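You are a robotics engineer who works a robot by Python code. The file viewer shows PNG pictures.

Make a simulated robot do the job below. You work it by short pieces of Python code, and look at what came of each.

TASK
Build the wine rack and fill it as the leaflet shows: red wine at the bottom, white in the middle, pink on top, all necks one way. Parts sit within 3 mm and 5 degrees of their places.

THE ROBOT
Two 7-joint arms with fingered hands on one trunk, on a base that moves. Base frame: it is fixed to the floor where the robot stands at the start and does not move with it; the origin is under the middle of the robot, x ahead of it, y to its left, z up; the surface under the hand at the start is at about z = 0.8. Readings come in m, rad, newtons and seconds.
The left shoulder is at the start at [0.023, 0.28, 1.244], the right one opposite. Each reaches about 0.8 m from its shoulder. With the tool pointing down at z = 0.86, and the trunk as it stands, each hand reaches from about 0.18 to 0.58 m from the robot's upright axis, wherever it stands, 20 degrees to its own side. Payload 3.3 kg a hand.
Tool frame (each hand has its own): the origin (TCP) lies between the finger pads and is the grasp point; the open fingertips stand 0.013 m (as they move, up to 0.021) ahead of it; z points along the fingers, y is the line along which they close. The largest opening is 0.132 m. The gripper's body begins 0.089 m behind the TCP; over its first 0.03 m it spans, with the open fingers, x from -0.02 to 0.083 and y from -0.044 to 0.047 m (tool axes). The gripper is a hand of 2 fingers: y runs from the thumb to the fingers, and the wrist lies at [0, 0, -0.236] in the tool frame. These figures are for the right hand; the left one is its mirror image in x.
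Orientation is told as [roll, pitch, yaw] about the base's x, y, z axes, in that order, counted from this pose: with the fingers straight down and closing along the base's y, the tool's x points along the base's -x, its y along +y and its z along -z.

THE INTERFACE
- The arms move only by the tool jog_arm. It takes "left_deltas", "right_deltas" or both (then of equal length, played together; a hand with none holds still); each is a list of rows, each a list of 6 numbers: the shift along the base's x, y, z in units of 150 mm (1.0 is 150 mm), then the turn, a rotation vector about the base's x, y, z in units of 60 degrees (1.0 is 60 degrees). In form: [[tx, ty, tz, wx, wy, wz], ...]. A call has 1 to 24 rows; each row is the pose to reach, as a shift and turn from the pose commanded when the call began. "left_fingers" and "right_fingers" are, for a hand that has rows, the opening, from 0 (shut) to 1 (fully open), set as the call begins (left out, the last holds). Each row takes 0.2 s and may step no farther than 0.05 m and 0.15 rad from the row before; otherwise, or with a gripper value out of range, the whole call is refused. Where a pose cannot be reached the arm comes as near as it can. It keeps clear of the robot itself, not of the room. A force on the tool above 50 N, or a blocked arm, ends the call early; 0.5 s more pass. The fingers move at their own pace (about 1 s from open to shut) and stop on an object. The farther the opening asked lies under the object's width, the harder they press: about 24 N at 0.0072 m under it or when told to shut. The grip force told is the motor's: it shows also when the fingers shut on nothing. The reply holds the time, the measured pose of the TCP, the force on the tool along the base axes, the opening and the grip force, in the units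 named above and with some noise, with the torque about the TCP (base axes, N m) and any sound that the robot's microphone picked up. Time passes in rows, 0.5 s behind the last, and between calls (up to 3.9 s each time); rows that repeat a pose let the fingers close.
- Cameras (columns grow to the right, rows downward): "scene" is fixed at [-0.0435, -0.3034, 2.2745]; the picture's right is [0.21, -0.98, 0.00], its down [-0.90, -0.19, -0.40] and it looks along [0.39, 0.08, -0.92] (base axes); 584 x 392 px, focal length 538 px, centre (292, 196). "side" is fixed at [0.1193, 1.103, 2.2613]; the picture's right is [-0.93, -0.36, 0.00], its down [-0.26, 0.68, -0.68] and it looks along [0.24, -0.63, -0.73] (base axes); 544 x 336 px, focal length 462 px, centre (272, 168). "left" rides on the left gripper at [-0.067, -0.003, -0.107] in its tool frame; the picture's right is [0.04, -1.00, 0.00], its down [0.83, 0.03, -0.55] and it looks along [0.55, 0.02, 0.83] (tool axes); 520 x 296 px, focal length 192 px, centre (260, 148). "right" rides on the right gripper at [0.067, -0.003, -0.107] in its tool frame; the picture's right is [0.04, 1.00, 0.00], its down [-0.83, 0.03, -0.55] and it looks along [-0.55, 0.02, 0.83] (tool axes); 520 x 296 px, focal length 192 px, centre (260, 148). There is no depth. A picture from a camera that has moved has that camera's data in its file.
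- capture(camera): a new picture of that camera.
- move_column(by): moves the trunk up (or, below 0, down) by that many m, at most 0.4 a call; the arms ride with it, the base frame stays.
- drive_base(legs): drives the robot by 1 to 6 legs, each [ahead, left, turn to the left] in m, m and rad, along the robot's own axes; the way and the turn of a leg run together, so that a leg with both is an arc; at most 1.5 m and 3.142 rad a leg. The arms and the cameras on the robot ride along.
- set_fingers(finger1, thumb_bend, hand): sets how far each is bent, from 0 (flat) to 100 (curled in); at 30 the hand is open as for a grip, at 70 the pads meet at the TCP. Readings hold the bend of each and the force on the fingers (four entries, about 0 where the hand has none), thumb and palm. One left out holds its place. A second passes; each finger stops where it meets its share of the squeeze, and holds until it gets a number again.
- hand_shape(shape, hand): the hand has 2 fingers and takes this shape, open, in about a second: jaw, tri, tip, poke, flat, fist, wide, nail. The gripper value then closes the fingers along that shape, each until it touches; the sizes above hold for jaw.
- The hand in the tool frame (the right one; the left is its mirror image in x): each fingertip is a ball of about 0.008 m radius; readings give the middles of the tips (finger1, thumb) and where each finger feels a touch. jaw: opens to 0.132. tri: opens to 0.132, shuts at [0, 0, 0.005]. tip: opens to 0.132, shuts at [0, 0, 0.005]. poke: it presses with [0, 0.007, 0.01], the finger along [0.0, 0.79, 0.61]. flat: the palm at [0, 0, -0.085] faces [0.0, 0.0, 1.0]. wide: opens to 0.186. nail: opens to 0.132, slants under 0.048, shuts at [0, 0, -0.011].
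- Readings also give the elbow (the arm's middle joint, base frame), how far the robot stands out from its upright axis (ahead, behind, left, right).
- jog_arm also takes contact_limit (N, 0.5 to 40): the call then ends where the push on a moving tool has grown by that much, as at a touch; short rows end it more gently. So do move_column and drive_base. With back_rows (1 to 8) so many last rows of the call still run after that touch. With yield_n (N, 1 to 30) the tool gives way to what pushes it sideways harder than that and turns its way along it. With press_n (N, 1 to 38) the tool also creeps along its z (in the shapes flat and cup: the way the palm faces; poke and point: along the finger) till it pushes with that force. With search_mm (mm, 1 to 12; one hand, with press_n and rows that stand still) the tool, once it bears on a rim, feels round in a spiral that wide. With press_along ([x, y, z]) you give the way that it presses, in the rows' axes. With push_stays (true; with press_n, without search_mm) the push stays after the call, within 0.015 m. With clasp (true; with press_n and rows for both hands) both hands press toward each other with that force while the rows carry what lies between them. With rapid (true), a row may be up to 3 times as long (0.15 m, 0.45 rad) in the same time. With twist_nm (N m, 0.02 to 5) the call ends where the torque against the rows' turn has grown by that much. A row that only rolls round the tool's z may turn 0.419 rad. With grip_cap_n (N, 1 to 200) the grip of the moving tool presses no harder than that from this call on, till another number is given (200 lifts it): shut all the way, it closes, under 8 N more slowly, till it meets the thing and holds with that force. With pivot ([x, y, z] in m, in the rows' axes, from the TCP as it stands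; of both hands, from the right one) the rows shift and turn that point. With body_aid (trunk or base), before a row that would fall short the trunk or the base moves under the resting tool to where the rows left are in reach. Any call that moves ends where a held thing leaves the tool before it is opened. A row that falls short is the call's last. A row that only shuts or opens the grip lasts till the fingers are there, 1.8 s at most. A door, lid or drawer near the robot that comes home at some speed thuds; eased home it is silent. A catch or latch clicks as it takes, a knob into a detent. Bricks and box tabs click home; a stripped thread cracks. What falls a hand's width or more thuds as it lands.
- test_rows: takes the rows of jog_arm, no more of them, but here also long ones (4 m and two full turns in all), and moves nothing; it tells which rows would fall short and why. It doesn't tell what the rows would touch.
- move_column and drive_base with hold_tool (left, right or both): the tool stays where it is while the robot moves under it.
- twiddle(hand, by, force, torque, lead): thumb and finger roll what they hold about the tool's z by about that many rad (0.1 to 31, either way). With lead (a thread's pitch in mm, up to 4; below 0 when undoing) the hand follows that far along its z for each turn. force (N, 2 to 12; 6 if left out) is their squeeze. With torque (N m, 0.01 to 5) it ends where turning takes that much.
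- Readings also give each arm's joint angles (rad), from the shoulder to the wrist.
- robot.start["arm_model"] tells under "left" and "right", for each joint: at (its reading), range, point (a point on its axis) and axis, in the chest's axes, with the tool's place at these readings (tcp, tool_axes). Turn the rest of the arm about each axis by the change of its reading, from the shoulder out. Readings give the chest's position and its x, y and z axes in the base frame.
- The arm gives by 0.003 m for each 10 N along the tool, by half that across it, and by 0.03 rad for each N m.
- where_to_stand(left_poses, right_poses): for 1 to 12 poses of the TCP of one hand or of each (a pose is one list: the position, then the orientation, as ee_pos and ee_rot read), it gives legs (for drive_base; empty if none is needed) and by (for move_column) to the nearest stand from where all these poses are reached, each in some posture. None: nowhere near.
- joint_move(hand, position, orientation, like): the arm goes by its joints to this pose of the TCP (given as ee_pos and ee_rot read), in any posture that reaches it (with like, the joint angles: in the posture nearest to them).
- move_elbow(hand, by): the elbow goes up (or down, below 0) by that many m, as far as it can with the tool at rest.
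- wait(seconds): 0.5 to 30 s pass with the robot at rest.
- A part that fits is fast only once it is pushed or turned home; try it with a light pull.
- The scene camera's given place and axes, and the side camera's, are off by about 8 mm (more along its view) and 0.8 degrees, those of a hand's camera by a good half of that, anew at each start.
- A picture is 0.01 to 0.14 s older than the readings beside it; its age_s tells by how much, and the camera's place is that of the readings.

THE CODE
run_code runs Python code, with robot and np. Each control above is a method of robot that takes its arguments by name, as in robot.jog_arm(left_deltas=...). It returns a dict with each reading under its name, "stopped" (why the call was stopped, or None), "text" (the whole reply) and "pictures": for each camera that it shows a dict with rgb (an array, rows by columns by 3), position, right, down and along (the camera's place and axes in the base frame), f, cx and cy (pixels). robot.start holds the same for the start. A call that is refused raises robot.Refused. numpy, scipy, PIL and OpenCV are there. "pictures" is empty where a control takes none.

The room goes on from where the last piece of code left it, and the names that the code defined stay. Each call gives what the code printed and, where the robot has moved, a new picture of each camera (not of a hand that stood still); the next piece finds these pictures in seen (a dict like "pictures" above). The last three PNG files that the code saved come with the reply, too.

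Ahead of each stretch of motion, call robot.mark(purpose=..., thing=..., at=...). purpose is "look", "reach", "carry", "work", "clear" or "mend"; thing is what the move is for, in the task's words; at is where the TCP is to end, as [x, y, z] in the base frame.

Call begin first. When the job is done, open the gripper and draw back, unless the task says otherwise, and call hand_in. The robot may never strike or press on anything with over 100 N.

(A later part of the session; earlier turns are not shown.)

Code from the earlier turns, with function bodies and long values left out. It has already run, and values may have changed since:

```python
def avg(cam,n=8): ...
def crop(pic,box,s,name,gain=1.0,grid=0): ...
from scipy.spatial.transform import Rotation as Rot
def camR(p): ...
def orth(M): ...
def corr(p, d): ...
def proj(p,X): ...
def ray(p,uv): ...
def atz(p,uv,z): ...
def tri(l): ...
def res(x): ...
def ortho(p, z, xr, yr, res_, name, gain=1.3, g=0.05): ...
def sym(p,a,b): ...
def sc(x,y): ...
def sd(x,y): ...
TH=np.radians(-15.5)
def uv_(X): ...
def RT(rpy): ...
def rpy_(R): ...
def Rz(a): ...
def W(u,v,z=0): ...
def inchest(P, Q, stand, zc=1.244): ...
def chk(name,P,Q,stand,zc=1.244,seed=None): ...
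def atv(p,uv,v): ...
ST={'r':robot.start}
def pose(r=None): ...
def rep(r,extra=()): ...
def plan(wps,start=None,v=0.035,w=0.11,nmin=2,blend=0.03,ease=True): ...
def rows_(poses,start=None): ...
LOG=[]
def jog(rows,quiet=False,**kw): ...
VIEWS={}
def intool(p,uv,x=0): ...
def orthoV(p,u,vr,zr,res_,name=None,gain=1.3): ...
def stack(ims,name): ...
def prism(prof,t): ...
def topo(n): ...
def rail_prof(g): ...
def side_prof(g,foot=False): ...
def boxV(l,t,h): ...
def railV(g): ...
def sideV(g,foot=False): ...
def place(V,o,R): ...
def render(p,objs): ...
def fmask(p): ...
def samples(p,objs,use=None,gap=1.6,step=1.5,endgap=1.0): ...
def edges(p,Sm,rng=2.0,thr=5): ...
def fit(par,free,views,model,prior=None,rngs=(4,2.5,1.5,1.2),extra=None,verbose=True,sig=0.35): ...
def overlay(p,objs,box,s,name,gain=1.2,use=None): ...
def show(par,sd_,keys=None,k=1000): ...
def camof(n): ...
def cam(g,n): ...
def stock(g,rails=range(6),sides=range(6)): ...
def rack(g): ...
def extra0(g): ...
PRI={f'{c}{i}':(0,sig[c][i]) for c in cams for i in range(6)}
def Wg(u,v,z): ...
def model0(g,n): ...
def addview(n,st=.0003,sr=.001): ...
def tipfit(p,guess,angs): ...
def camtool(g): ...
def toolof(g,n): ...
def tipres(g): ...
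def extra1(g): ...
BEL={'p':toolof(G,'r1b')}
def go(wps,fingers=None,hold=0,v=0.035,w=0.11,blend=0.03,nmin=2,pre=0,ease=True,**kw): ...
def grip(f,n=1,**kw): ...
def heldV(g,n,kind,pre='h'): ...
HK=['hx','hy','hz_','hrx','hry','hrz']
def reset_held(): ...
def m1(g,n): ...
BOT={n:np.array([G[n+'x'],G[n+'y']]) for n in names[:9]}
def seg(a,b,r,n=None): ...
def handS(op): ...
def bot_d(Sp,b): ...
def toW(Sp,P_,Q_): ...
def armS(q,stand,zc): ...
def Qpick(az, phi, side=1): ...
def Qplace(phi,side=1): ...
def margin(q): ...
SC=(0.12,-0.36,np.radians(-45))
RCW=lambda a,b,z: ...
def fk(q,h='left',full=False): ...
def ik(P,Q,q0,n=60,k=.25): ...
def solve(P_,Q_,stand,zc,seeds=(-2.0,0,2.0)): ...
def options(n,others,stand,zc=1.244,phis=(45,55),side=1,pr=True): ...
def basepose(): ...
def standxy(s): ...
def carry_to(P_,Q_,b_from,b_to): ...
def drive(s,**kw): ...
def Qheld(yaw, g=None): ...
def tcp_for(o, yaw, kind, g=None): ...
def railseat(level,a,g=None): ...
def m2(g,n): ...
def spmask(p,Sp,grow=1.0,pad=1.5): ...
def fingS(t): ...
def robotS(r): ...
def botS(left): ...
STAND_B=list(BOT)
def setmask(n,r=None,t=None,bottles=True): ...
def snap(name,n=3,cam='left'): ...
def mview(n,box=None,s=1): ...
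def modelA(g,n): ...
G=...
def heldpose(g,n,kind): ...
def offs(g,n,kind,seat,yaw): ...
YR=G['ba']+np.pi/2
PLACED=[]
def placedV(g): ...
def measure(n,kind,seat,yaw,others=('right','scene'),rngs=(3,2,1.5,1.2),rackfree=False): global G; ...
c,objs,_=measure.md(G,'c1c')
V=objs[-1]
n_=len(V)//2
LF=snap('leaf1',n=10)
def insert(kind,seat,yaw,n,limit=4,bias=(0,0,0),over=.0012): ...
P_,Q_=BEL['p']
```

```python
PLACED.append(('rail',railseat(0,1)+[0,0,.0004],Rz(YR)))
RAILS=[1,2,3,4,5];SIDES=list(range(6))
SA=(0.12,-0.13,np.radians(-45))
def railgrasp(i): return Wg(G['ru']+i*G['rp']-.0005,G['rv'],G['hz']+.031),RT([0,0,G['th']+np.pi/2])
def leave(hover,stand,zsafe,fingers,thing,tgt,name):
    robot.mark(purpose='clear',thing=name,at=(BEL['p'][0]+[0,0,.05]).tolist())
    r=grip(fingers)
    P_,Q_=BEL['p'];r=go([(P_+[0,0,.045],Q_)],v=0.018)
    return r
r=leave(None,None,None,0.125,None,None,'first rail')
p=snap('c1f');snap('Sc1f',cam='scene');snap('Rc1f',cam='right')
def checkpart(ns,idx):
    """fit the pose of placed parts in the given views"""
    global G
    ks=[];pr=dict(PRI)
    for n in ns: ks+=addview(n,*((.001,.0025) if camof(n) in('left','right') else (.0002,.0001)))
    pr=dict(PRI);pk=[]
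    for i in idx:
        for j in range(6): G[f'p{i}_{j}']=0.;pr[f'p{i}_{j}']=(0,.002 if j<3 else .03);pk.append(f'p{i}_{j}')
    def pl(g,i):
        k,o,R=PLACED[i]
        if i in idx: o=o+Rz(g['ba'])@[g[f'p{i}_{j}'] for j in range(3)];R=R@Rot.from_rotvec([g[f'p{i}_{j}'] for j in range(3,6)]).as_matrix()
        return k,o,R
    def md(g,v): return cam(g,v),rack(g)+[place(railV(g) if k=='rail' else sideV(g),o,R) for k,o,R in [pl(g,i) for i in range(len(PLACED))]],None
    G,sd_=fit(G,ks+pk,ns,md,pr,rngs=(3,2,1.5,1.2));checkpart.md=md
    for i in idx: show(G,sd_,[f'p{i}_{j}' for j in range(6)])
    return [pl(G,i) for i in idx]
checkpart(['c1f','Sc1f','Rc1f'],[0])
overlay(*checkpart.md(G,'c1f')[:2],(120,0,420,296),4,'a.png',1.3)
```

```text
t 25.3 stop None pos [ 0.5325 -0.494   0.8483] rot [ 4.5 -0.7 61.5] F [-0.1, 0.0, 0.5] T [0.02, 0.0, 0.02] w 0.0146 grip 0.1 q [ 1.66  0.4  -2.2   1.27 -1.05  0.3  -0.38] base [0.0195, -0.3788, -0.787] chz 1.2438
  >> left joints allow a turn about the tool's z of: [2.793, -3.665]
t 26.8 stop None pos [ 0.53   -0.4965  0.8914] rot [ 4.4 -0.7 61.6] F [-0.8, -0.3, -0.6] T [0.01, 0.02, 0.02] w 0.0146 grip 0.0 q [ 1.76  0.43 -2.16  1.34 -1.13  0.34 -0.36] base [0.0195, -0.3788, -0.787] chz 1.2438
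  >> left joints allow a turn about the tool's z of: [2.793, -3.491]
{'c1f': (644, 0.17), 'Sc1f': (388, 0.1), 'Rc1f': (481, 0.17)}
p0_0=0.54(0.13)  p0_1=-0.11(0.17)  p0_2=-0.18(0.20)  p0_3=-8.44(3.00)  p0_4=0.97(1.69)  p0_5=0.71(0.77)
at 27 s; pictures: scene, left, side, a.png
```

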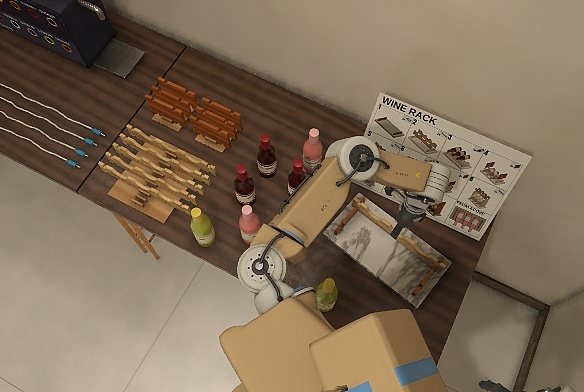

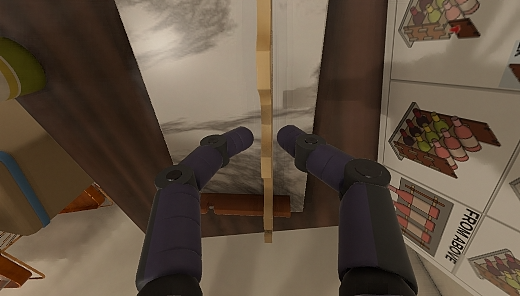

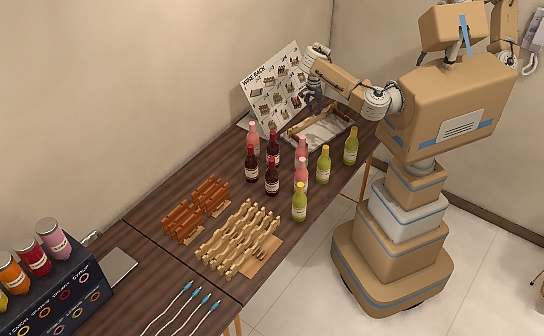

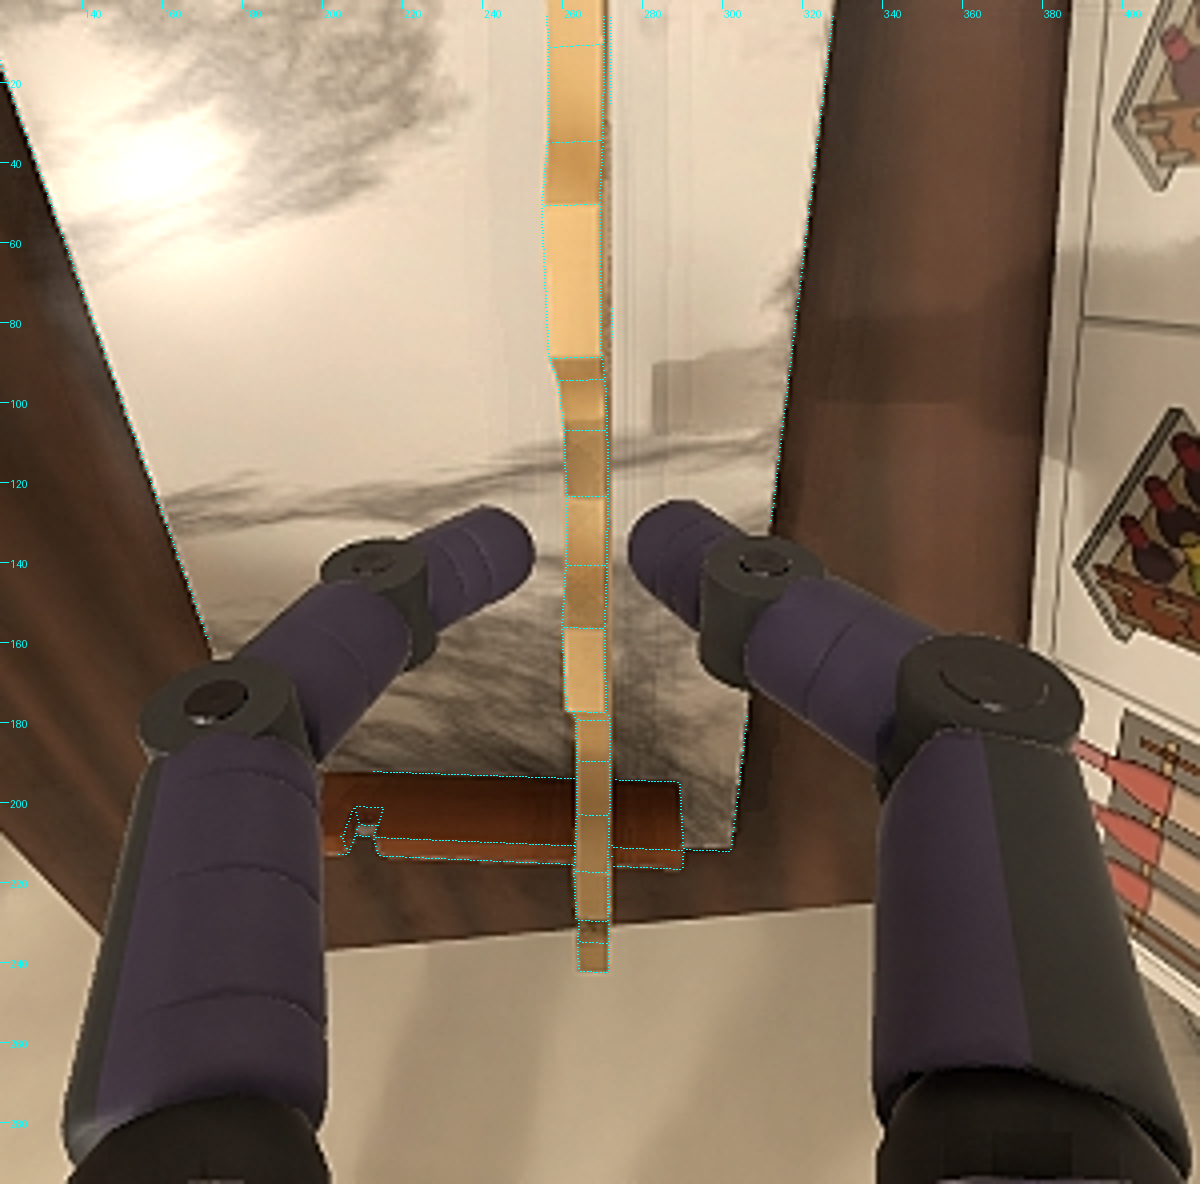

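```python
def locate(n,objs_fn,rngs=(4,3,2,1.2),use=None):
    global G
    snap(n);ks=addview(n,.002,.004)
    G,sd_=fit(G,ks,[n],lambda g,v:(cam(g,v),objs_fn(g),use),PRI,rngs=rngs);show(G,sd_);BEL['p']=toolof(G,n);return BEL['p']
def to_rail(i,zc=1.065,name='rail'):
    Pg,Qg=railgrasp(i);robot.mark(purpose='reach',thing=name,at=Pg.tolist())
    Ph,Qh=carry_to(np.r_[Pg[:2],zc],Qg,standxy(SA),basepose());P_,Q_=BEL['p']
    d=Ph-P_;d[2]=0;d/=np.linalg.norm(d)
    r=go([(np.r_[(P_+d*.03)[:2],max(zc,P_[2]+.01)],Q_),(Ph,Qh)],v=0.042,blend=0.05,fingers=0.125)
    if r['stopped']: return r
    r=drive(SA)
    if r['stopped']: return r
    r=go([(Pg+[0,0,.034],Qg)],v=0.036)
    n=f'g{i}a';locate(n,lambda g:stock(g,RAILS,SIDES));print('off',Rz(G['th']).T@(BEL['p'][0]-Pg),np.degrees(rpy_(BEL['p'][1])))
    overlay(cam(G,n),stock(G,RAILS,SIDES),(160,0,520,296),3.5,'a.png');return r
BEL['p']=toolof(G,'c1f')
r=to_rail(1,name='second rail')
```

```text
t 29.3 stop None pos [ 0.4969 -0.2665  1.0653] rot [ 2.5 -0.3 66.6] F [-0.1, -0.3, 0.2] T [0.02, 0.01, 0.01] w 0.0146 grip 0.0 q [ 2.81  1.12 -2.52  2.26 -1.48  0.51 -0.28] base [0.0195, -0.3788, -0.787] chz 1.2443
  >> left hand out of reach, approached as far as the arm can: row 10 (row 10: joint 3, 5 at its end (1 is at the shoulder); short by 0.005 m and 0.0 rad)
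  >> left joints allow a turn about the tool's z of: [2.618, -3.142]
t 31.3 stop None pos [ 0.5581 -0.0456  1.0647] rot [ 2.3 -0.6 66.6] F [-0.6, 0.2, 0.1] T [-0.02, 0.01, 0.0] w 0.0146 grip 0.0 q [ 2.81  1.12 -2.52  2.26 -1.48  0.51 -0.27] base [0.0841, -0.1568, -0.785] chz 1.2449
base off [0.0032 0.0005 0.0004]
t 31.9 stop None pos [ 0.5585 -0.0426  1.0627] rot [ 2.5 -0.3 66.6] F [-0.4, -0.6, 0.7] T [-0.03, -0.01, 0.02] w 0.0146 grip 0.1 q [ 2.82  1.12 -2.53  2.26 -1.48  0.5  -0.28] base [0.082, -0.1585, -0.785] chz 1.2452
  >> left hand out of reach, approached as far as the arm can: row 1 (row 1: joint 3, 5 at its end (1 is at the shoulder); short by 0.015 m and 0.0 rad)
  >> left joints allow a turn about the tool's z of: [2.618, -3.142]
Traceback (most recent call last):
  File "code30", line 18, in <module>
    r=to_rail(1,name='second rail')
  File "code30", line 15, in to_rail
    n=f'g{i}a';locate(n,lambda g:stock(g,RAILS,SIDES));print('off',Rz(G['th']).T@(BEL['p'][0]-Pg),np.degrees(rpy_(BEL['p'][1])))
               ~~~~~~^^^^^^^^^^^^^^^^^^^^^^^^^^^^^^^^^
  File "code30", line 5, in locate
    G,sd_=fit(G,ks,[n],lambda g,v:(cam(g,v),objs_fn(g),use),PRI,rngs=rngs);show(G,sd_);BEL['p']=toolof(G,n);return BEL['p']
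          ~~~^^^^^^^^^^^^^^^^^^^^^^^^^^^^^^^^^^^^^^^^^^^^^^^^^^^^^^^^^^^^^
ValueError: need at least one array to concatenate
at 32 s; pictures: scene, right, left, side
```

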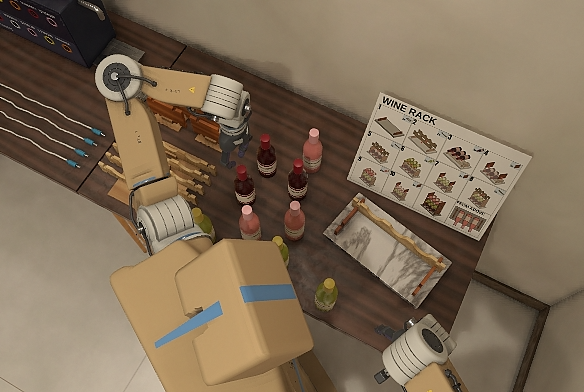

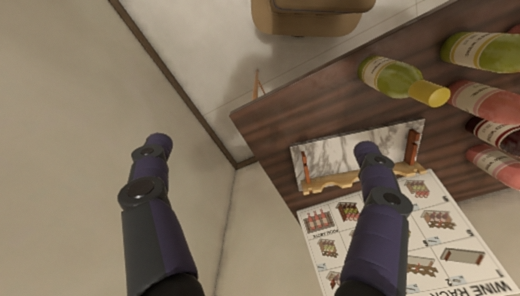

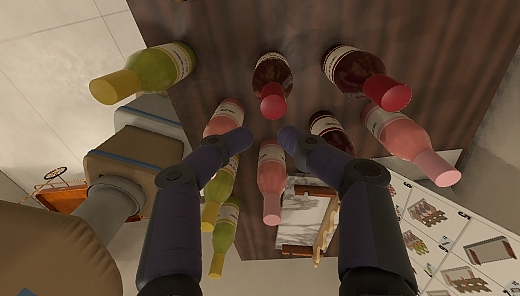

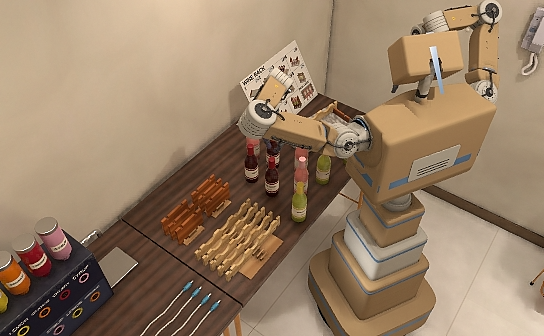

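```python
def shoulder(b=None):
    b=basepose() if b is None else b;return np.r_[b[:2],ST['r']['chest position'][2]]+Rz(b[2])@[.025,.281,0]
def arc(P0,P1,rmin=.36,n=3,b=None):
    s=shoulder(b);d0,d1=(P0-s)[:2],(P1-s)[:2];a0,a1=np.arctan2(d0[1],d0[0]),np.arctan2(d1[1],d1[0]);r0,r1=np.linalg.norm(d0),np.linalg.norm(d1);out=[]
    for f in np.arange(1,n+1)/(n+1):
        a=a0+f*(a1-a0);r=max(r0+f*(r1-r0),rmin);out.append((f,np.r_[s[:2]+r*np.array([np.cos(a),np.sin(a)]),P0[2]+f*(P1[2]-P0[2])]))
    return out
def slerp(Q0,Q1,f): return Rot.from_rotvec(Rot.from_matrix(Q1@Q0.T).as_rotvec()*f).as_matrix()@Q0
HELD={'k':None}
def heldS():
    k=HELD['k']
    if k=='rail': return np.concatenate([seg([-.15,0,z],[.15,0,z],.006) for z in(-.015,.024)])
    if k=='side': return np.concatenate([seg([-.06,0,z],[.06,0,z],.006) for z in(-.005,.035,.072)])
    if k=='bottle': return HELD['S']
    return np.zeros((0,4))
def clearance(ps,op=None,skip=()):
    Sp=np.concatenate([handS(ST['r']['left_width'] if op is None else op),heldS()]);best=(1,None,None)
    for i,(P_,Q_) in enumerate(ps):
        w=toW(Sp,P_,Q_)
        for n in STAND_B:
            if n not in skip: best=min(best,(bot_d(w,BOT[n]),n,i),key=lambda x:x[0])
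    return best
class Halt(Exception): pass
def jog(rows,quiet=False,**kw):
    r=robot.jog_arm(left_deltas=rows,**kw);ST['r']=r;LOG.append({k:v for k,v in r.items() if k!='pictures'})
    if not quiet: rep(r)
    if 'out of reach' in r['text']: BEL['p']=pose();raise Halt('out of reach')
    return r
def rep(r,extra=()):
    print('t',r.get('t'),'STOP' if r.get('stopped') else '','pos',np.round(r['left_ee_pos'],4),'rot',np.round(np.degrees(r['left_ee_rot']),1),'F',r['left_ft_force'],'T',r['left_ft_torque'],'w',r['left_width'],'ff',r['left_finger forces'][0],r['left_finger forces'][4],'q',np.round(r['left_joint angles'],2))
    known=('t:','left_','right_','trunk','robot x','stands','chest','left joints allow')
    for l in r['text'].split('\n'):
        if l.strip() and not l.startswith(known): print('  >>',l)
def go(wps,fingers=None,hold=0,v=0.035,w=0.11,blend=0.03,nmin=2,pre=0,ease=True,dry=False,skip=(),minc=.006,soft=False,**kw):
    st=BEL['p'];ps=plan(wps,start=st,v=v,w=w,blend=blend,nmin=nmin,ease=ease);ps=[st]*pre+ps+[ps[-1]]*hold
    if len(ps)>24: raise Halt('rows %d'%len(ps))
    rows=rows_(ps,st);c=clearance(ps,None if fingers is None else max(fingers*.132,0),skip);tx=robot.test_rows(left_deltas=rows)['text']
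    if dry: print(len(ps),'rows; clearance',c,tx);return ps
    if c[0]<minc or not tx.startswith('every row is in reach'): raise Halt(str(c)+tx)
    if fingers is not None: kw['left_fingers']=fingers
    r=jog(rows,**kw)
    BEL['p']=ps[-1] if not r['stopped'] and np.linalg.norm(ps[-1][0]-pose()[0])<0.006 else pose()
    if r['stopped'] and not soft: raise Halt('stopped')
    return r
BEL['p']=pose();P_,Q_=BEL['p'];Pg,Qg=railgrasp(1);print(shoulder())
top=np.r_[Pg[:2],1.0]
wp=[(p_,slerp(Q_,Qg,f)) for f,p_ in arc(P_,np.r_[Pg[:2],1.05],.34,2)]+[(top,Qg),(Pg+[0,0,.034],Qg)]
ps=go(wp,v=.04,dry=True,blend=.04)
```

```text
[0.2983 0.0226 1.2452]
15 rows; clearance (np.float64(0.05495924999906009), 'R1', 0) left hand would fall short: row 1, 2, 3, 4, 5, 6, 7, 8, 9, 10, 11, 12, 13, 14, 15 (row 1: joint 3, 5 at its end (1 is at the shoulder); short by 0.018 m and 0.0 rad; another posture of the arm reaches the last pose; with body_aid the robot looks for a place from which the rows are in reach)
left fingertips at the last pose, as now bent (base frame): [[0.504, 0.248, 0.864], [0.534, 0.24, 0.866]]
at 32 s; pictures: scene, side
```

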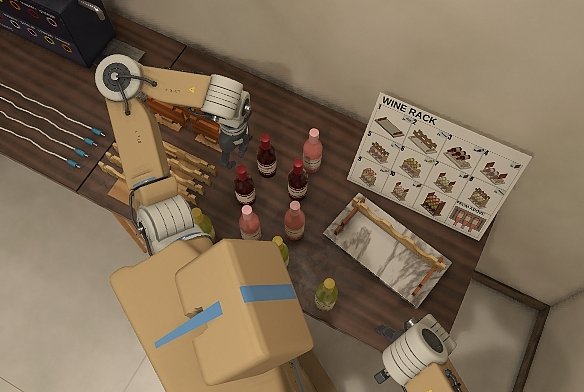

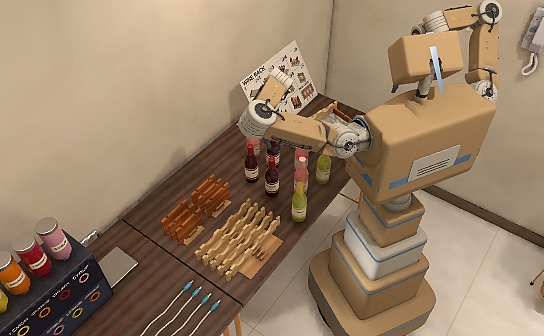

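```python
def railstand(i): return (min(.15,G['ru']+i*G['rp']-.40),0.045,TH)
def rail_hover(i):
    Pg,Qg=railgrasp(i);P_,Q_=BEL['p']
    r=go([(np.r_[Pg[:2],min(P_[2],0.96)],Qg),(Pg+[0,0,.034],Qg)],v=0.036,blend=.04)
    n=f'g{i}a';locate(n,lambda g:stock(g,RAILS,SIDES));print('off',Rz(G['th']).T@(BEL['p'][0]-Pg),np.degrees(rpy_(BEL['p'][1])))
    overlay(cam(G,n),stock(G,RAILS,SIDES),(160,0,520,296),3.5,'a.png');return r
robot.mark(purpose='reach',thing='second rail',at=railgrasp(1)[0].tolist())
r=drive(railstand(1))
if not r['stopped']: r=rail_hover(1)
```

```text
t 33.9  pos [0.4079 0.3656 1.0646] rot [ 2.3 -0.5 95.7] F [-0.1, -0.7, -0.3] T [0.0, 0.05, 0.01] w 0.0146 ff 0.1 0.1 q [ 2.81  1.12 -2.53  2.26 -1.48  0.51 -0.27]
base off [-0.0007  0.0037 -0.0075]
t 36.2  pos [0.5197 0.2456 0.8676] rot [ 0.3  0.  74.5] F [0.1, -0.6, 0.4] T [0.02, -0.01, 0.02] w 0.0146 ff 0.1 0.0 q [ 1.74  0.7  -2.17  1.67 -1.06  0.07 -0.61]
{'g1a': (1829, 0.19)}
g1a_0=0.54(0.04)  g1a_1=0.88(0.06)  g1a_2=1.36(0.05)  g1a_3=-0.82(0.34)  g1a_4=-0.33(0.27)  g1a_5=-1.03(0.23)
off [-0.0011  0.0003  0.0323] [ 0.3117  0.0934 74.7623]
at 36 s; pictures: scene, right, left, side, a.png
```

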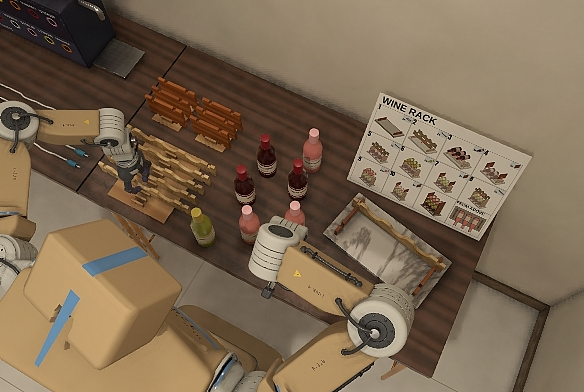

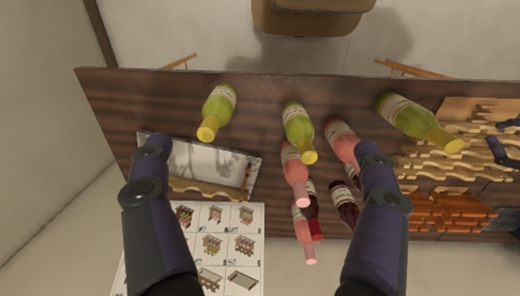

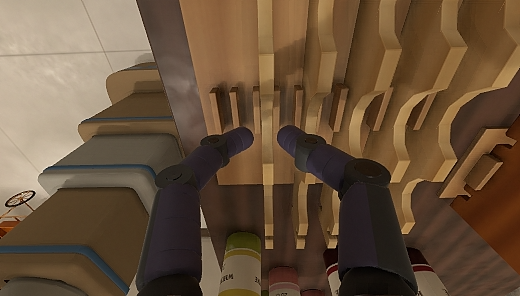

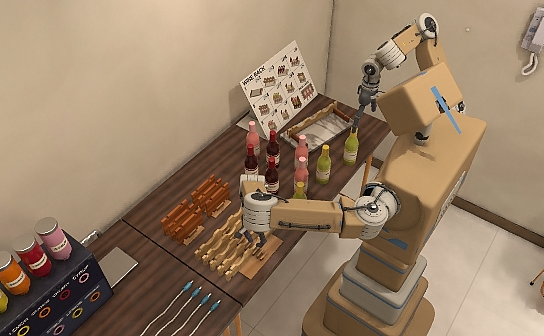

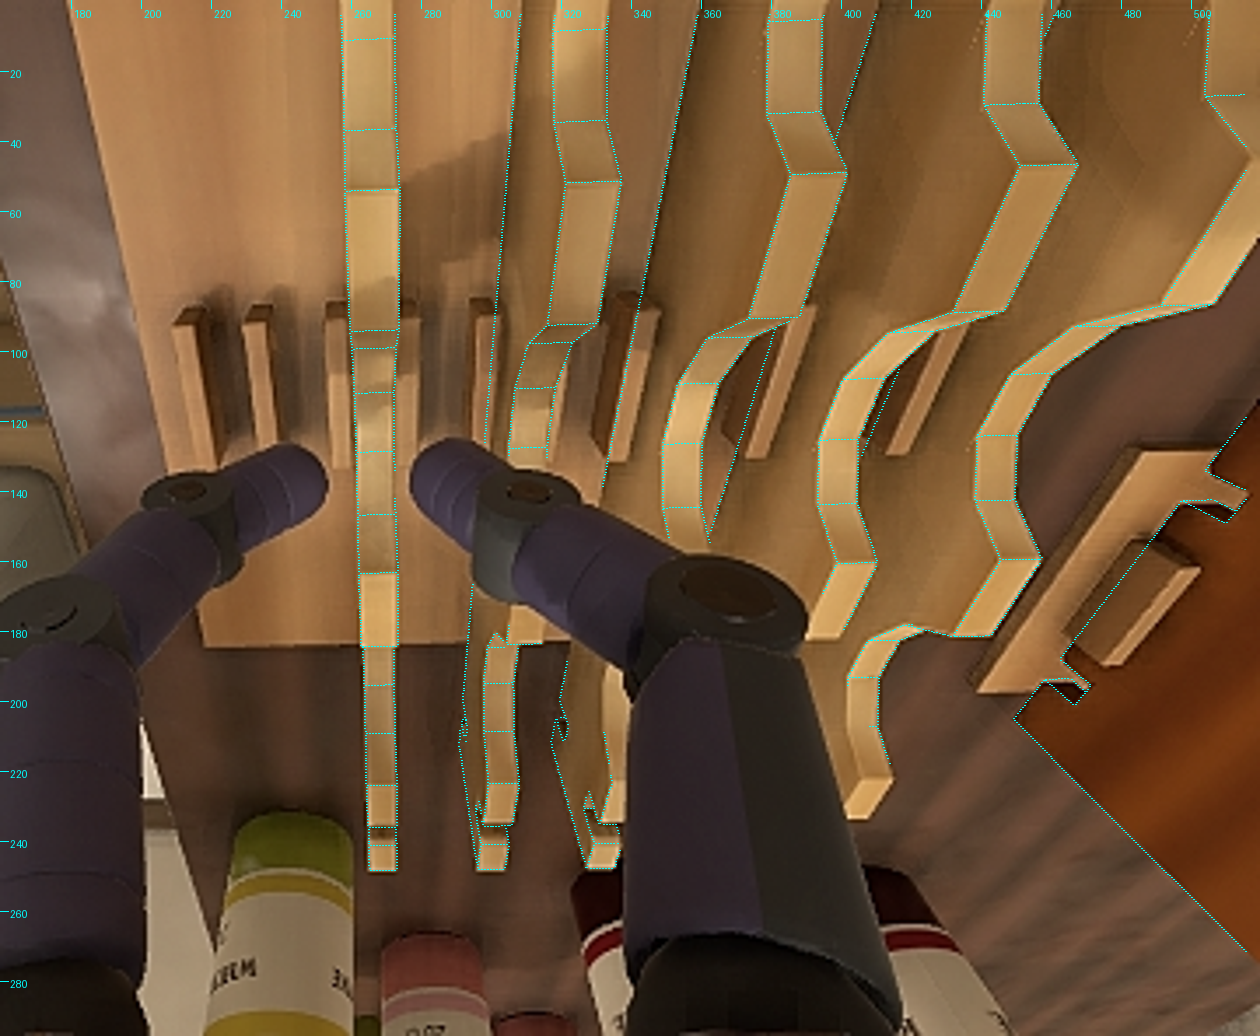

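```python
def grab_rail(i):
    Pg,Qg=railgrasp(i)
    r=go([(Pg+[0,0,.022],Qg),(Pg,Qg)],v=0.009,blend=0.004,contact_limit=5)
    r=grip(0.0);print(r.get('left_touch'));RAILS.remove(i);HELD['k']='rail';reset_held();G['hz_']=.004
def lift_carry(seat,yaw,kind,stand,zc,name,up=.07):
    P1,Q1=tcp_for(seat,yaw,kind);robot.mark(purpose='carry',thing=name,at=P1.tolist())
    Ph,Qh=carry_to(np.r_[P1[:2],zc],Q1,standxy(stand),basepose());P_,Q_=BEL['p']
    st=BEL['p'];ps=[(P_+[0,0,z],Q_) for z in(.004,.012,.026)]
    ps+=plan([(P_+[0,0,up],Q_),(Ph,Qh)],start=ps[-1],v=.036,w=.1,blend=.025)
    return play(ps)
def play(ps,skip=(),minc=.006,soft=False,fingers=None,**kw):
    if len(ps)>24: raise Halt('rows %d'%len(ps))
    rows=rows_(ps,BEL['p']);c=clearance(ps,None if fingers is None else fingers*.132,skip);tx=robot.test_rows(left_deltas=rows)['text']
    if c[0]<minc or not tx.startswith('every row is in reach'): raise Halt(str(c)+tx)
    if fingers is not None: kw['left_fingers']=fingers
    r=jog(rows,**kw);BEL['p']=ps[-1] if not r['stopped'] else pose()
    if r['stopped'] and not soft: raise Halt('stopped')
    return r
def heldfit(n,kind,objs=lambda g:[]):
    global G
    snap(n);ks=addview(n,.001,.003)
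    md=lambda g,v:(cam(g,v),objs(g)+[heldV(g,v,kind)],None)
    G,sd_=fit(G,ks+HK,[n],md,PRI,rngs=(6,4,3,2,1.2));show(G,sd_,HK);overlay(*md(G,n)[:2],(160,0,400,296),3.5,'a.png')
grab_rail(1)
r=lift_carry(railseat(0,-1),YR,'rail',SC,1.065,'second rail')
heldfit('g1b','rail')
```

```text
t 38.0  pos [0.5198 0.2458 0.836 ] rot [-0.2 -0.1 74.3] F [-0.3, 0.0, -0.4] T [0.03, 0.02, -0.01] w 0.0146 ff 0.0 0.1 q [ 1.66  0.68 -2.18  1.61 -1.    0.03 -0.64]
t 39.0  pos [0.5192 0.2456 0.8362] rot [ 0.   0.  74.3] F [-1.8, -0.3, -0.1] T [0.04, 0.2, 0.02] w 0.005 ff 20.7 18.2 q [ 1.66  0.68 -2.18  1.61 -1.    0.03 -0.64]
[[-0.0014, 0.0096, 0.0128], [-0.0008, -0.0034, 0.0039]]
t 42.0  pos [0.4727 0.1838 1.0649] rot [-0.1  0.1 90.4] F [0.2, 0.0, -0.7] T [0.0, 0.0, -0.04] w 0.0045 ff 22.0 21.8 q [ 2.32  0.57 -2.12  1.95 -1.23  0.51  0.02]
{'g1b': (175, 0.2)}
hx=-0.27(0.12)  hy=0.08(0.10)  hz_=5.39(0.19)  hrx=64.56(5.04)  hry=1.58(1.63)  hrz=13.95(0.43)
at 42 s; pictures: scene, left, side, a.png
```

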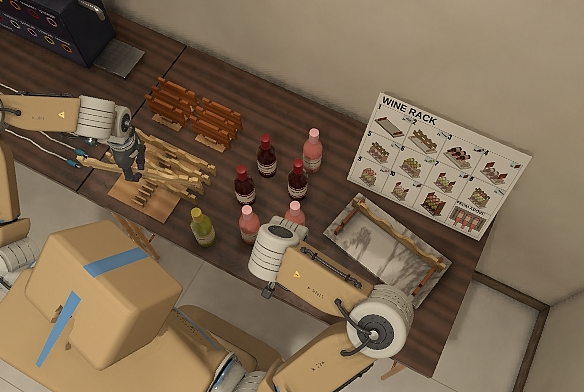

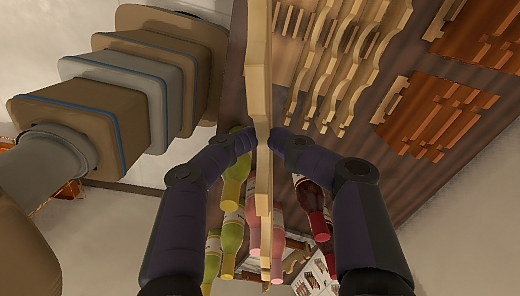

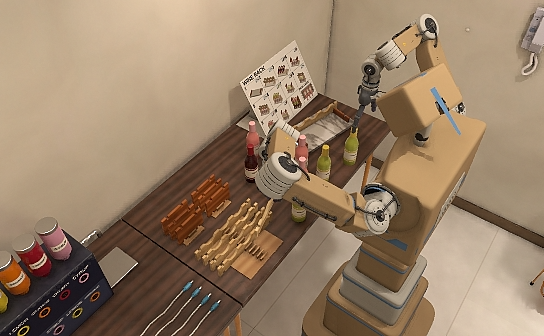

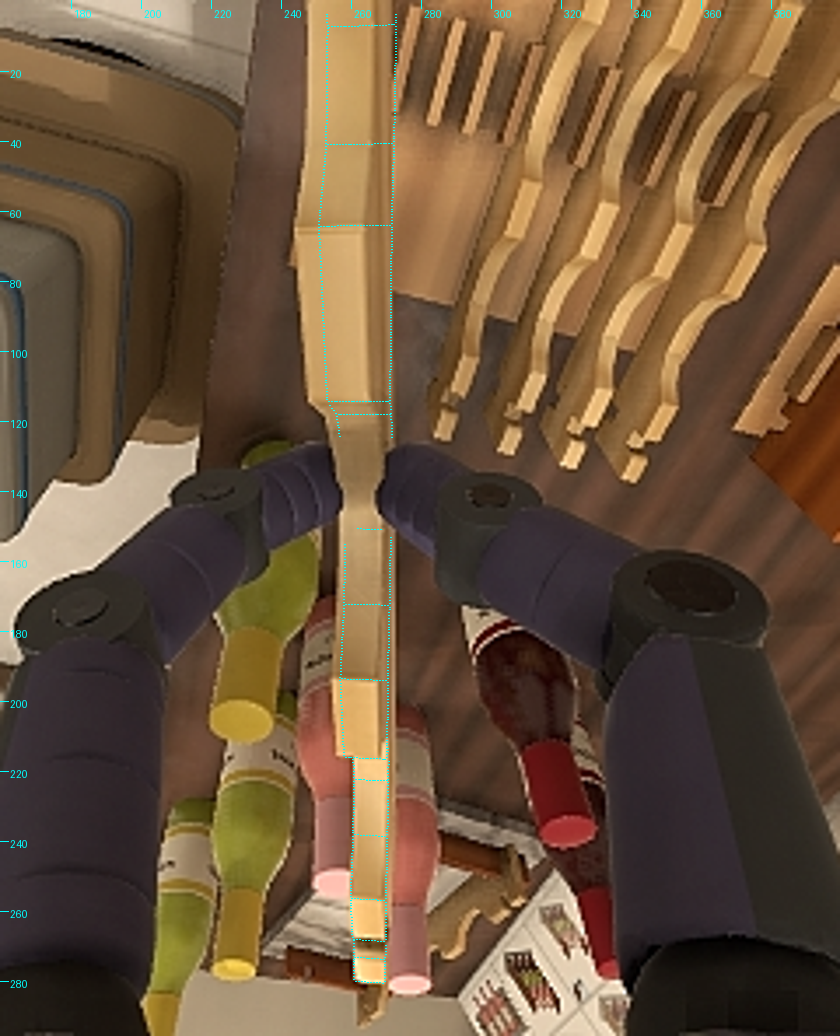

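```python
def score(n,md,g):
    c,objs,use=md(g,n);Sm=samples(c,objs,use,gap=1.2);S2,off,w=edges(c,Sm,1.5);return float((np.exp(-(off/.5)**2)*np.sqrt(w)).sum()/max(len(Sm),1))
def heldfit(n,kind,objs=lambda g:[],new=True,rolls=(-.15,-.075,0,.075,.15,.22)):
    global G
    if new: snap(n)
    addview(n,.001,.003);md=lambda g,v:(cam(g,v),objs(g)+[heldV(g,v,kind)],[len(objs(g))]);best=None
    pr=dict(PRI);pr.update({k:(v,s) for k,v,s in zip(HK,[0,0,.004,0,0,0],[.004,.003,.004,.3,.1,.1])})
    for rx in rolls:
        g=dict(G);g.update(zip(HK,[0,rx*.012,.0045,rx,0,0]))
        try: g,sd_=fit(g,HK,[n],md,pr,rngs=(4,3,2,1.2),verbose=False)
        except Exception as e: continue
        s=score(n,md,g)
        if best is None or s>best[0]: best=(s,g,sd_)
    G=best[1];print('score %.2f'%best[0]);show(G,best[2],HK);overlay(*md(G,n)[:2],(160,0,400,296),3.5,'a.png')
heldfit('g1b','rail',new=False)
r=ST['r'];print(r['left_fingertips'],r['left_touch'],r['left_bend'])
crop(VIEWS['g1b'],(225,100,305,180),12,'b.png',1.5)
```

```text
score 0.69
hx=0.19(0.09)  hy=1.26(0.03)  hz_=6.25(0.16)  hrx=114.60(1.57)  hry=9.23(1.33)  hrz=-4.32(0.31)
[[0.0, 0.0099, 0.0047], [-0.0003, -0.0078, 0.0027]] [[-0.0001, 0.0058, 0.0051], [0.0004, -0.0036, 0.0037]] [69.0, 69.0]
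at 42 s; pictures: a.png, b.png
```

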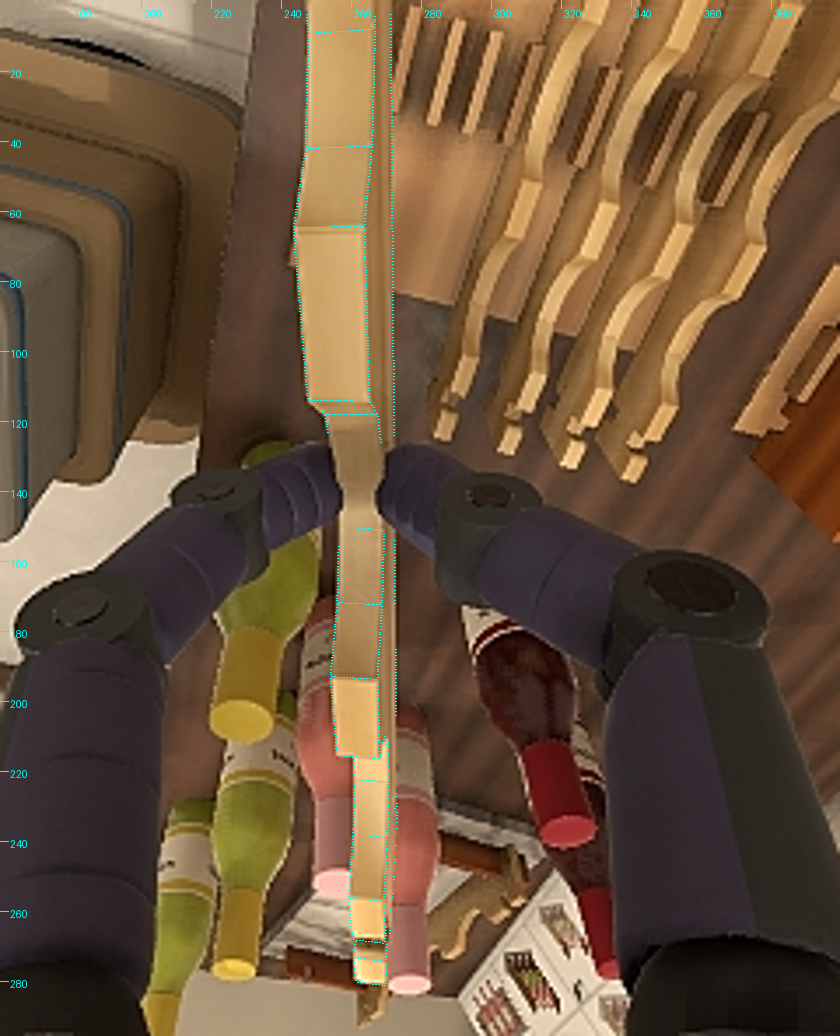

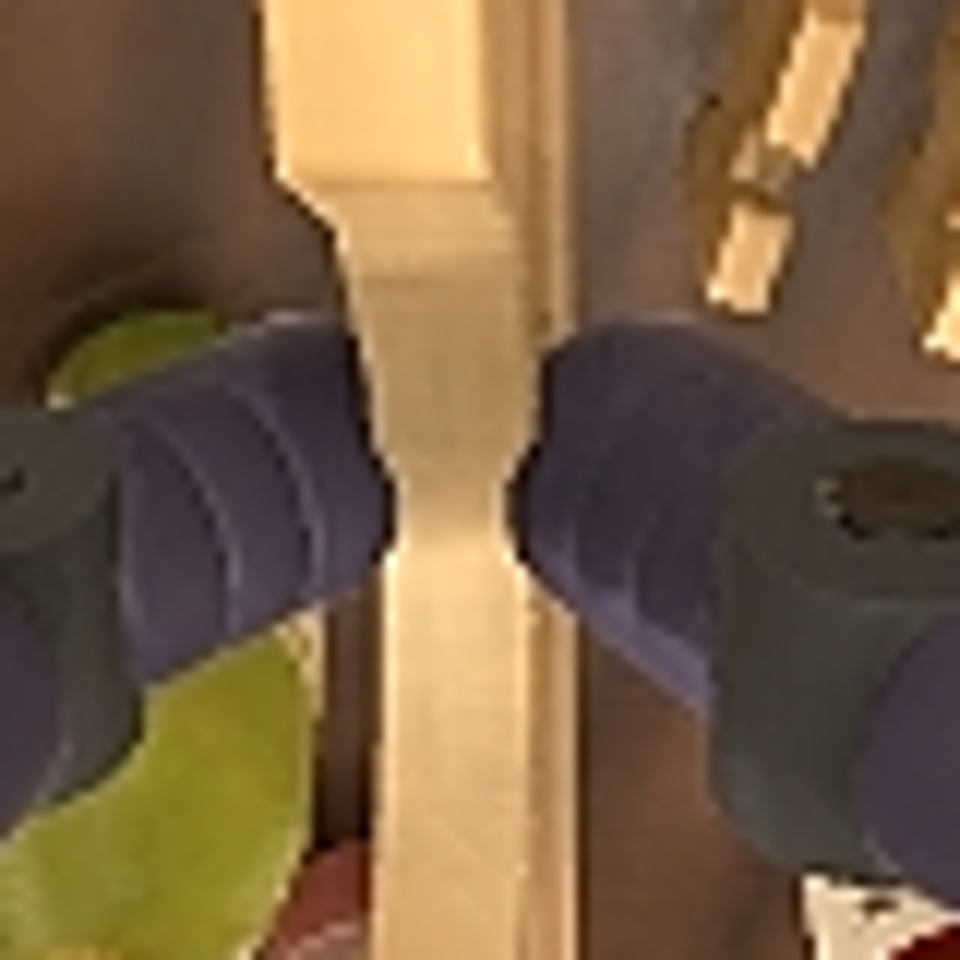

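```python
r=drive(SC)
def approach(kind,seat,yaw,n,gap=.005,via=.05):
    P1,Q1=tcp_for(seat+[0,0,.0244+gap],yaw,kind)
    r=go([(P1+[0,0,via],Q1),(P1,Q1)],v=.028,blend=.03)
    e=measure(n,kind,seat,yaw,rngs=(4,3,2,1.5,1.2))
    overlay(*measure.md(G,n)[:2],(130,0,400,296),4,'a.png',1.4);return e
if not r['stopped']: e=approach('rail',railseat(0,-1),YR,'c2a',gap=.006)
```

```text
t 45.0  pos [ 0.467  -0.4567  1.0649] rot [-0.2  0.1 61.7] F [-0.4, 0.3, -0.7] T [-0.01, -0.06, -0.03] w 0.0045 ff 22.1 22.0 q [ 2.32  0.57 -2.12  1.95 -1.23  0.51  0.02]
base off [ 0.0005 -0.0022  0.0044]
t 47.8  pos [ 0.463  -0.457   0.8816] rot [ 6.4 -0.3 61.2] F [-0.9, -0.3, -0.7] T [0.0, 0.03, 0.01] w 0.0045 ff 22.1 22.0 q [ 1.82  0.51 -2.2   1.75 -1.04  0.22 -0.09]
{'c2a': (1169, 0.23), 'Rc2a': (553, 0.2), 'Sc2a': (464, 0.14)}
hx=-0.18(0.09)  hy=0.99(0.03)  hz_=5.58(0.14)  hrx=114.39(1.72)  hry=2.87(1.22)  hrz=-6.85(0.31)  c2a_0=0.73(0.20)  c2a_1=-0.14(0.14)  c2a_2=-0.36(0.07)  c2a_3=0.65(0.67)  c2a_4=-3.19(1.01)  c2a_5=0.17(0.60)
ends off (a,b,z mm): [-0.72  1.23 31.98] [-0.26  1.23 31.03] roll,pitch,yaw mrad [-1.9 -3.5  1.7]
at 48 s; pictures: scene, right, left, side, a.png
```

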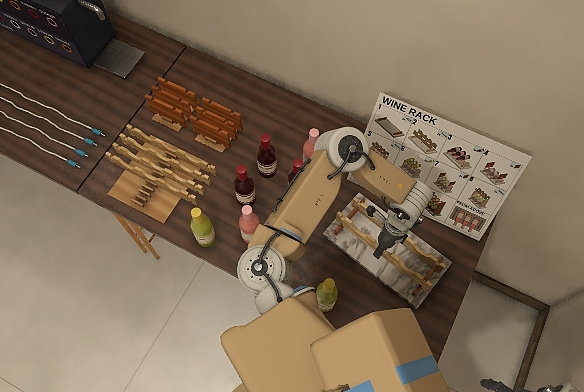

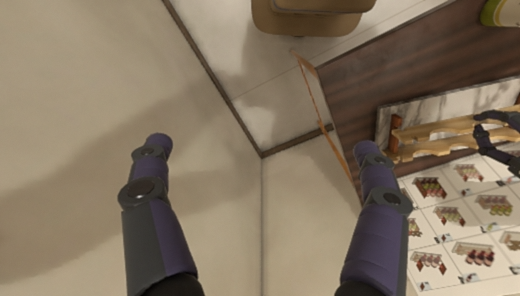

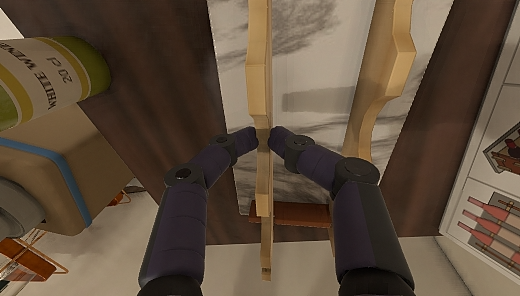

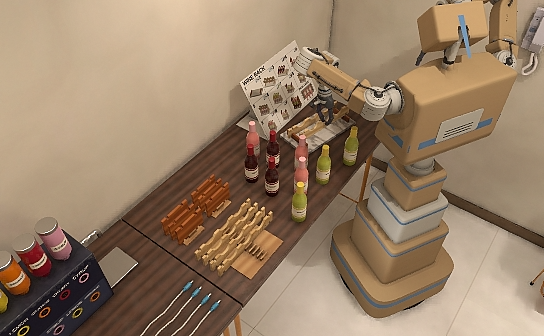

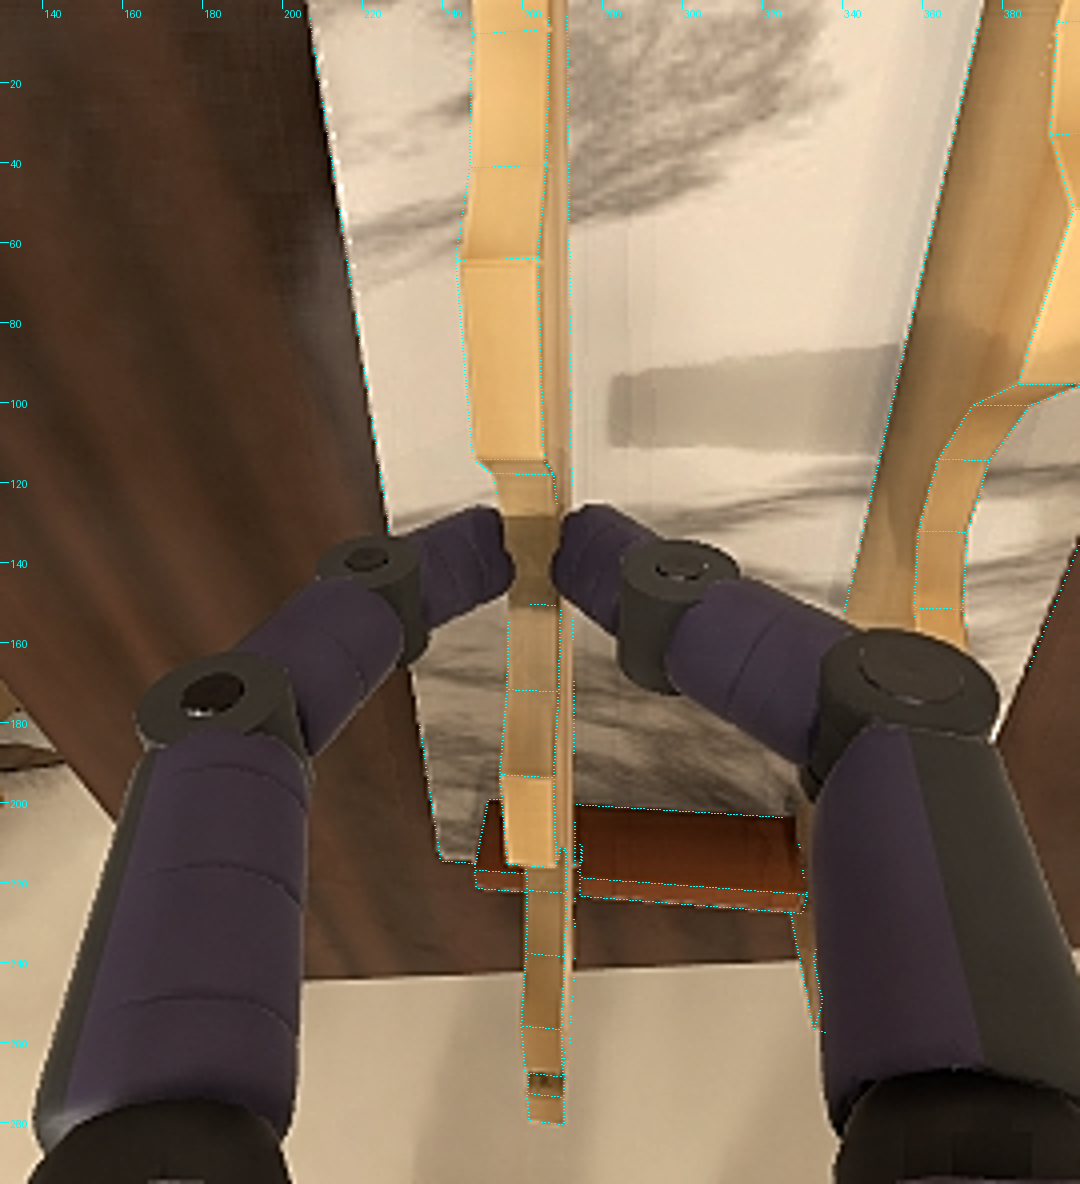

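```python
def ppose(g,i):
    k,o,R=PLACED[i]
    return k,o+Rz(g['ba'])@[g.get(f'p{i}_{j}',0) for j in range(3)],R@Rot.from_rotvec([g.get(f'p{i}_{j}',0) for j in range(3,6)]).as_matrix()
def placedV(g):
    rv,sv=railV(g),sideV(g);return [place(rv if k=='rail' else sv,o,R) for k,o,R in [ppose(g,i) for i in range(len(PLACED))]]
def pkeys(idx,pr,s=1):
    ks=[]
    for i in idx:
        for j in range(6):
            k=f'p{i}_{j}';G.setdefault(k,0.);pr[k]=(G[k]*.5,[.0005,.0005,.0003,.008,.002,.004][j]*s);ks.append(k)
    return ks
def seat_of(g,kind,level,s):
    """foot middle and axes of the part's place, from the notches that really take it"""
    Rr=Rz(g['ba'])
    if kind=='rail':
        if level==0: N=[np.array([g['bx'],g['by'],g['bz']+g['fH']])+Rr@[s*g['sN']/2,b*g['rN']/2,0] for b in(1,-1)]
        else:
            N=[]
            for b in(1,-1):
                k,o,R=ppose(g,SLOT[('side',level-1,b)]);N.append(o+R@[s*g['sN']/2*np.sign(R[:,0]@Rr[:,0]),0,g['sH']])
    else:
        N=[]
        for a in(1,-1):
            k,o,R=ppose(g,SLOT[('rail',level,a)]);N.append(o+R@[s*g['rN']/2*np.sign(R[:,0]@Rr[:,1]),0,g['rH']])
    d=N[0]-N[1];return (N[0]+N[1])/2-[0,0,0.024],np.arctan2(d[1],d[0])
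SLOT={('rail',0,1):0}
LYING=[]
def lyingS(): return np.concatenate([np.r_[seg(o+d*.02,o+d*.115,.031,6),seg(o+d*.13,o+d*.183,.017,6)] for o,d in LYING]+[np.zeros((0,4))])
def snapm(n,cam_):
    snap(n,cam=cam_)
    if LYING: VIEWS[n]['mask']|=spmask(cam(G,n),lyingS())
    if cam_ in('left','right') and STAND_B: VIEWS[n]['mask']|=spmask(cam(G,n),botS(STAND_B),pad=0) if cam_=='right' else 0
def measure(n,kind,level,s,flip=0,others=('right','scene'),rngs=(4,3,2,1.5,1.2),new=True):
    global G
    if new: snapm(n,'left')
    vs=[n];ks=addview(n,.001,.0025)
    for c in others:
        m={'right':'R','scene':'S','side':'D'}[c]+n;vs.append(m)
        if new: snapm(m,c)
        ks+=addview(m,*((.001,.002) if c=='right' else (.0002,.0001)))
    def md(g,v): return cam(g,v),rack(g)+placedV(g)+[heldV(g,n,kind)],None
    pr=dict(PRI);pr.update({k:(G[k],s_) for k,s_ in zip(HK,[.002,.001,.002,.05,.05,.03])})
    pk=pkeys(range(max(0,len(PLACED)-4),len(PLACED)),pr)
    G,sd_=fit(G,ks+HK+pk,vs,md,pr,rngs=rngs);show(G,sd_,HK+ks[:6]);measure.md=md
    BEL['p']=toolof(G,n);seat,yaw=seat_of(G,kind,level,s);yaw+=flip*np.pi
    e=offs(G,n,kind,seat,yaw)
    # spread of the offsets
    fr=ks+HK+pk
    def f(g):
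        o,R=heldpose(g,n,kind);se,ya=seat_of(g,kind,level,s);ya+=flip*np.pi;h=g['rN']/2 if kind=='rail' else g['sN']/2
        return np.concatenate([Rz(g['ba']).T@(o+R@[q*h,0,0]-se-Rz(ya)@[q*h,0,0]) for q in(1,-1)])*1000
    f0=f(G);J=np.array([(f({**G,k:G[k]+1e-6})-f0)/1e-6 for k in fr]).T;print('  sd',np.round(np.sqrt(np.diag(J@fit.cov@J.T)),2))
    return seat,yaw,e
def insert(kind,seat,yaw,limit=6,bias=(0,0,0),over=.0018):
    P0,Q0=BEL['p'];P_,Q_=tcp_for(seat+Rz(G['ba'])@bias,yaw,kind)
    top=P_.copy();top[2]=P0[2]-.001
    ps=[(top,Q_),(top-[0,0,.001],Q_)];z=top[2]-.001;zt=P_[2]+.002;k=int(np.ceil((z-zt)/.004))
    ps+=[(np.r_[P_[:2],zz],Q_) for zz in list(np.linspace(z,zt,k+1)[1:])+[P_[2],P_[2]-over/2,P_[2]-over]]
    r=jog(rows_(ps,BEL['p']),contact_limit=limit);BEL['p']=ps[-1] if not r['stopped'] else pose();print('z left %.1f mm'%((pose()[0][2]-P_[2])*1000));return r
seat,yaw,e=measure('c2a','rail',0,-1,new=False)
r=insert('rail',seat,yaw)
seat,yaw,e=measure('c2b','rail',0,-1)
overlay(*measure.md(G,'c2b')[:2],(130,0,400,296),4,'a.png',1.4)
```

```text
{'c2a': (1165, 0.22), 'Rc2a': (542, 0.18), 'Sc2a': (477, 0.13)}
hx=-0.18(0.10)  hy=1.00(0.03)  hz_=5.57(0.15)  hrx=114.07(1.71)  hry=3.23(1.29)  hrz=-6.91(0.31)  c2a_0=0.60(0.24)  c2a_1=0.59(0.23)  c2a_2=-0.44(0.15)  c2a_3=3.24(0.86)  c2a_4=-1.36(1.11)  c2a_5=0.92(0.71)
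ends off (a,b,z mm): [-0.56  1.01 32.16] [-0.06  1.01 30.63] roll,pitch,yaw mrad [-3.7 -5.7  1.8]
  sd [0.16 0.16 0.35 0.12 0.16 0.15]
t 50.4  pos [ 0.4646 -0.4593  0.8508] rot [ 6.8 -0.1 61.3] F [0.5, 0.8, 4.0] T [0.01, -0.02, 0.0] w 0.0046 ff 23.2 23.1 q [ 1.74  0.49 -2.22  1.68 -1.    0.18 -0.12]
z left 0.1 mm
{'c2b': (1233, 0.22), 'Rc2b': (520, 0.17), 'Sc2b': (449, 0.13)}
hx=0.03(0.09)  hy=1.15(0.03)  hz_=5.68(0.14)  hrx=120.88(1.72)  hry=6.46(1.43)  hrz=-7.69(0.34)  c2b_0=1.46(0.22)  c2b_1=0.48(0.20)  c2b_2=-0.06(0.14)  c2b_3=4.46(0.74)  c2b_4=-0.82(1.17)  c2b_5=-0.11(0.64)
ends off (a,b,z mm): [-0.09 -0.51 -0.23] [ 0.46 -0.51  0.34] roll,pitch,yaw mrad [-2.5  2.1  2. ]
  sd [0.15 0.16 0.33 0.12 0.16 0.16]
at 50 s; pictures: scene, left, side, a.png
```

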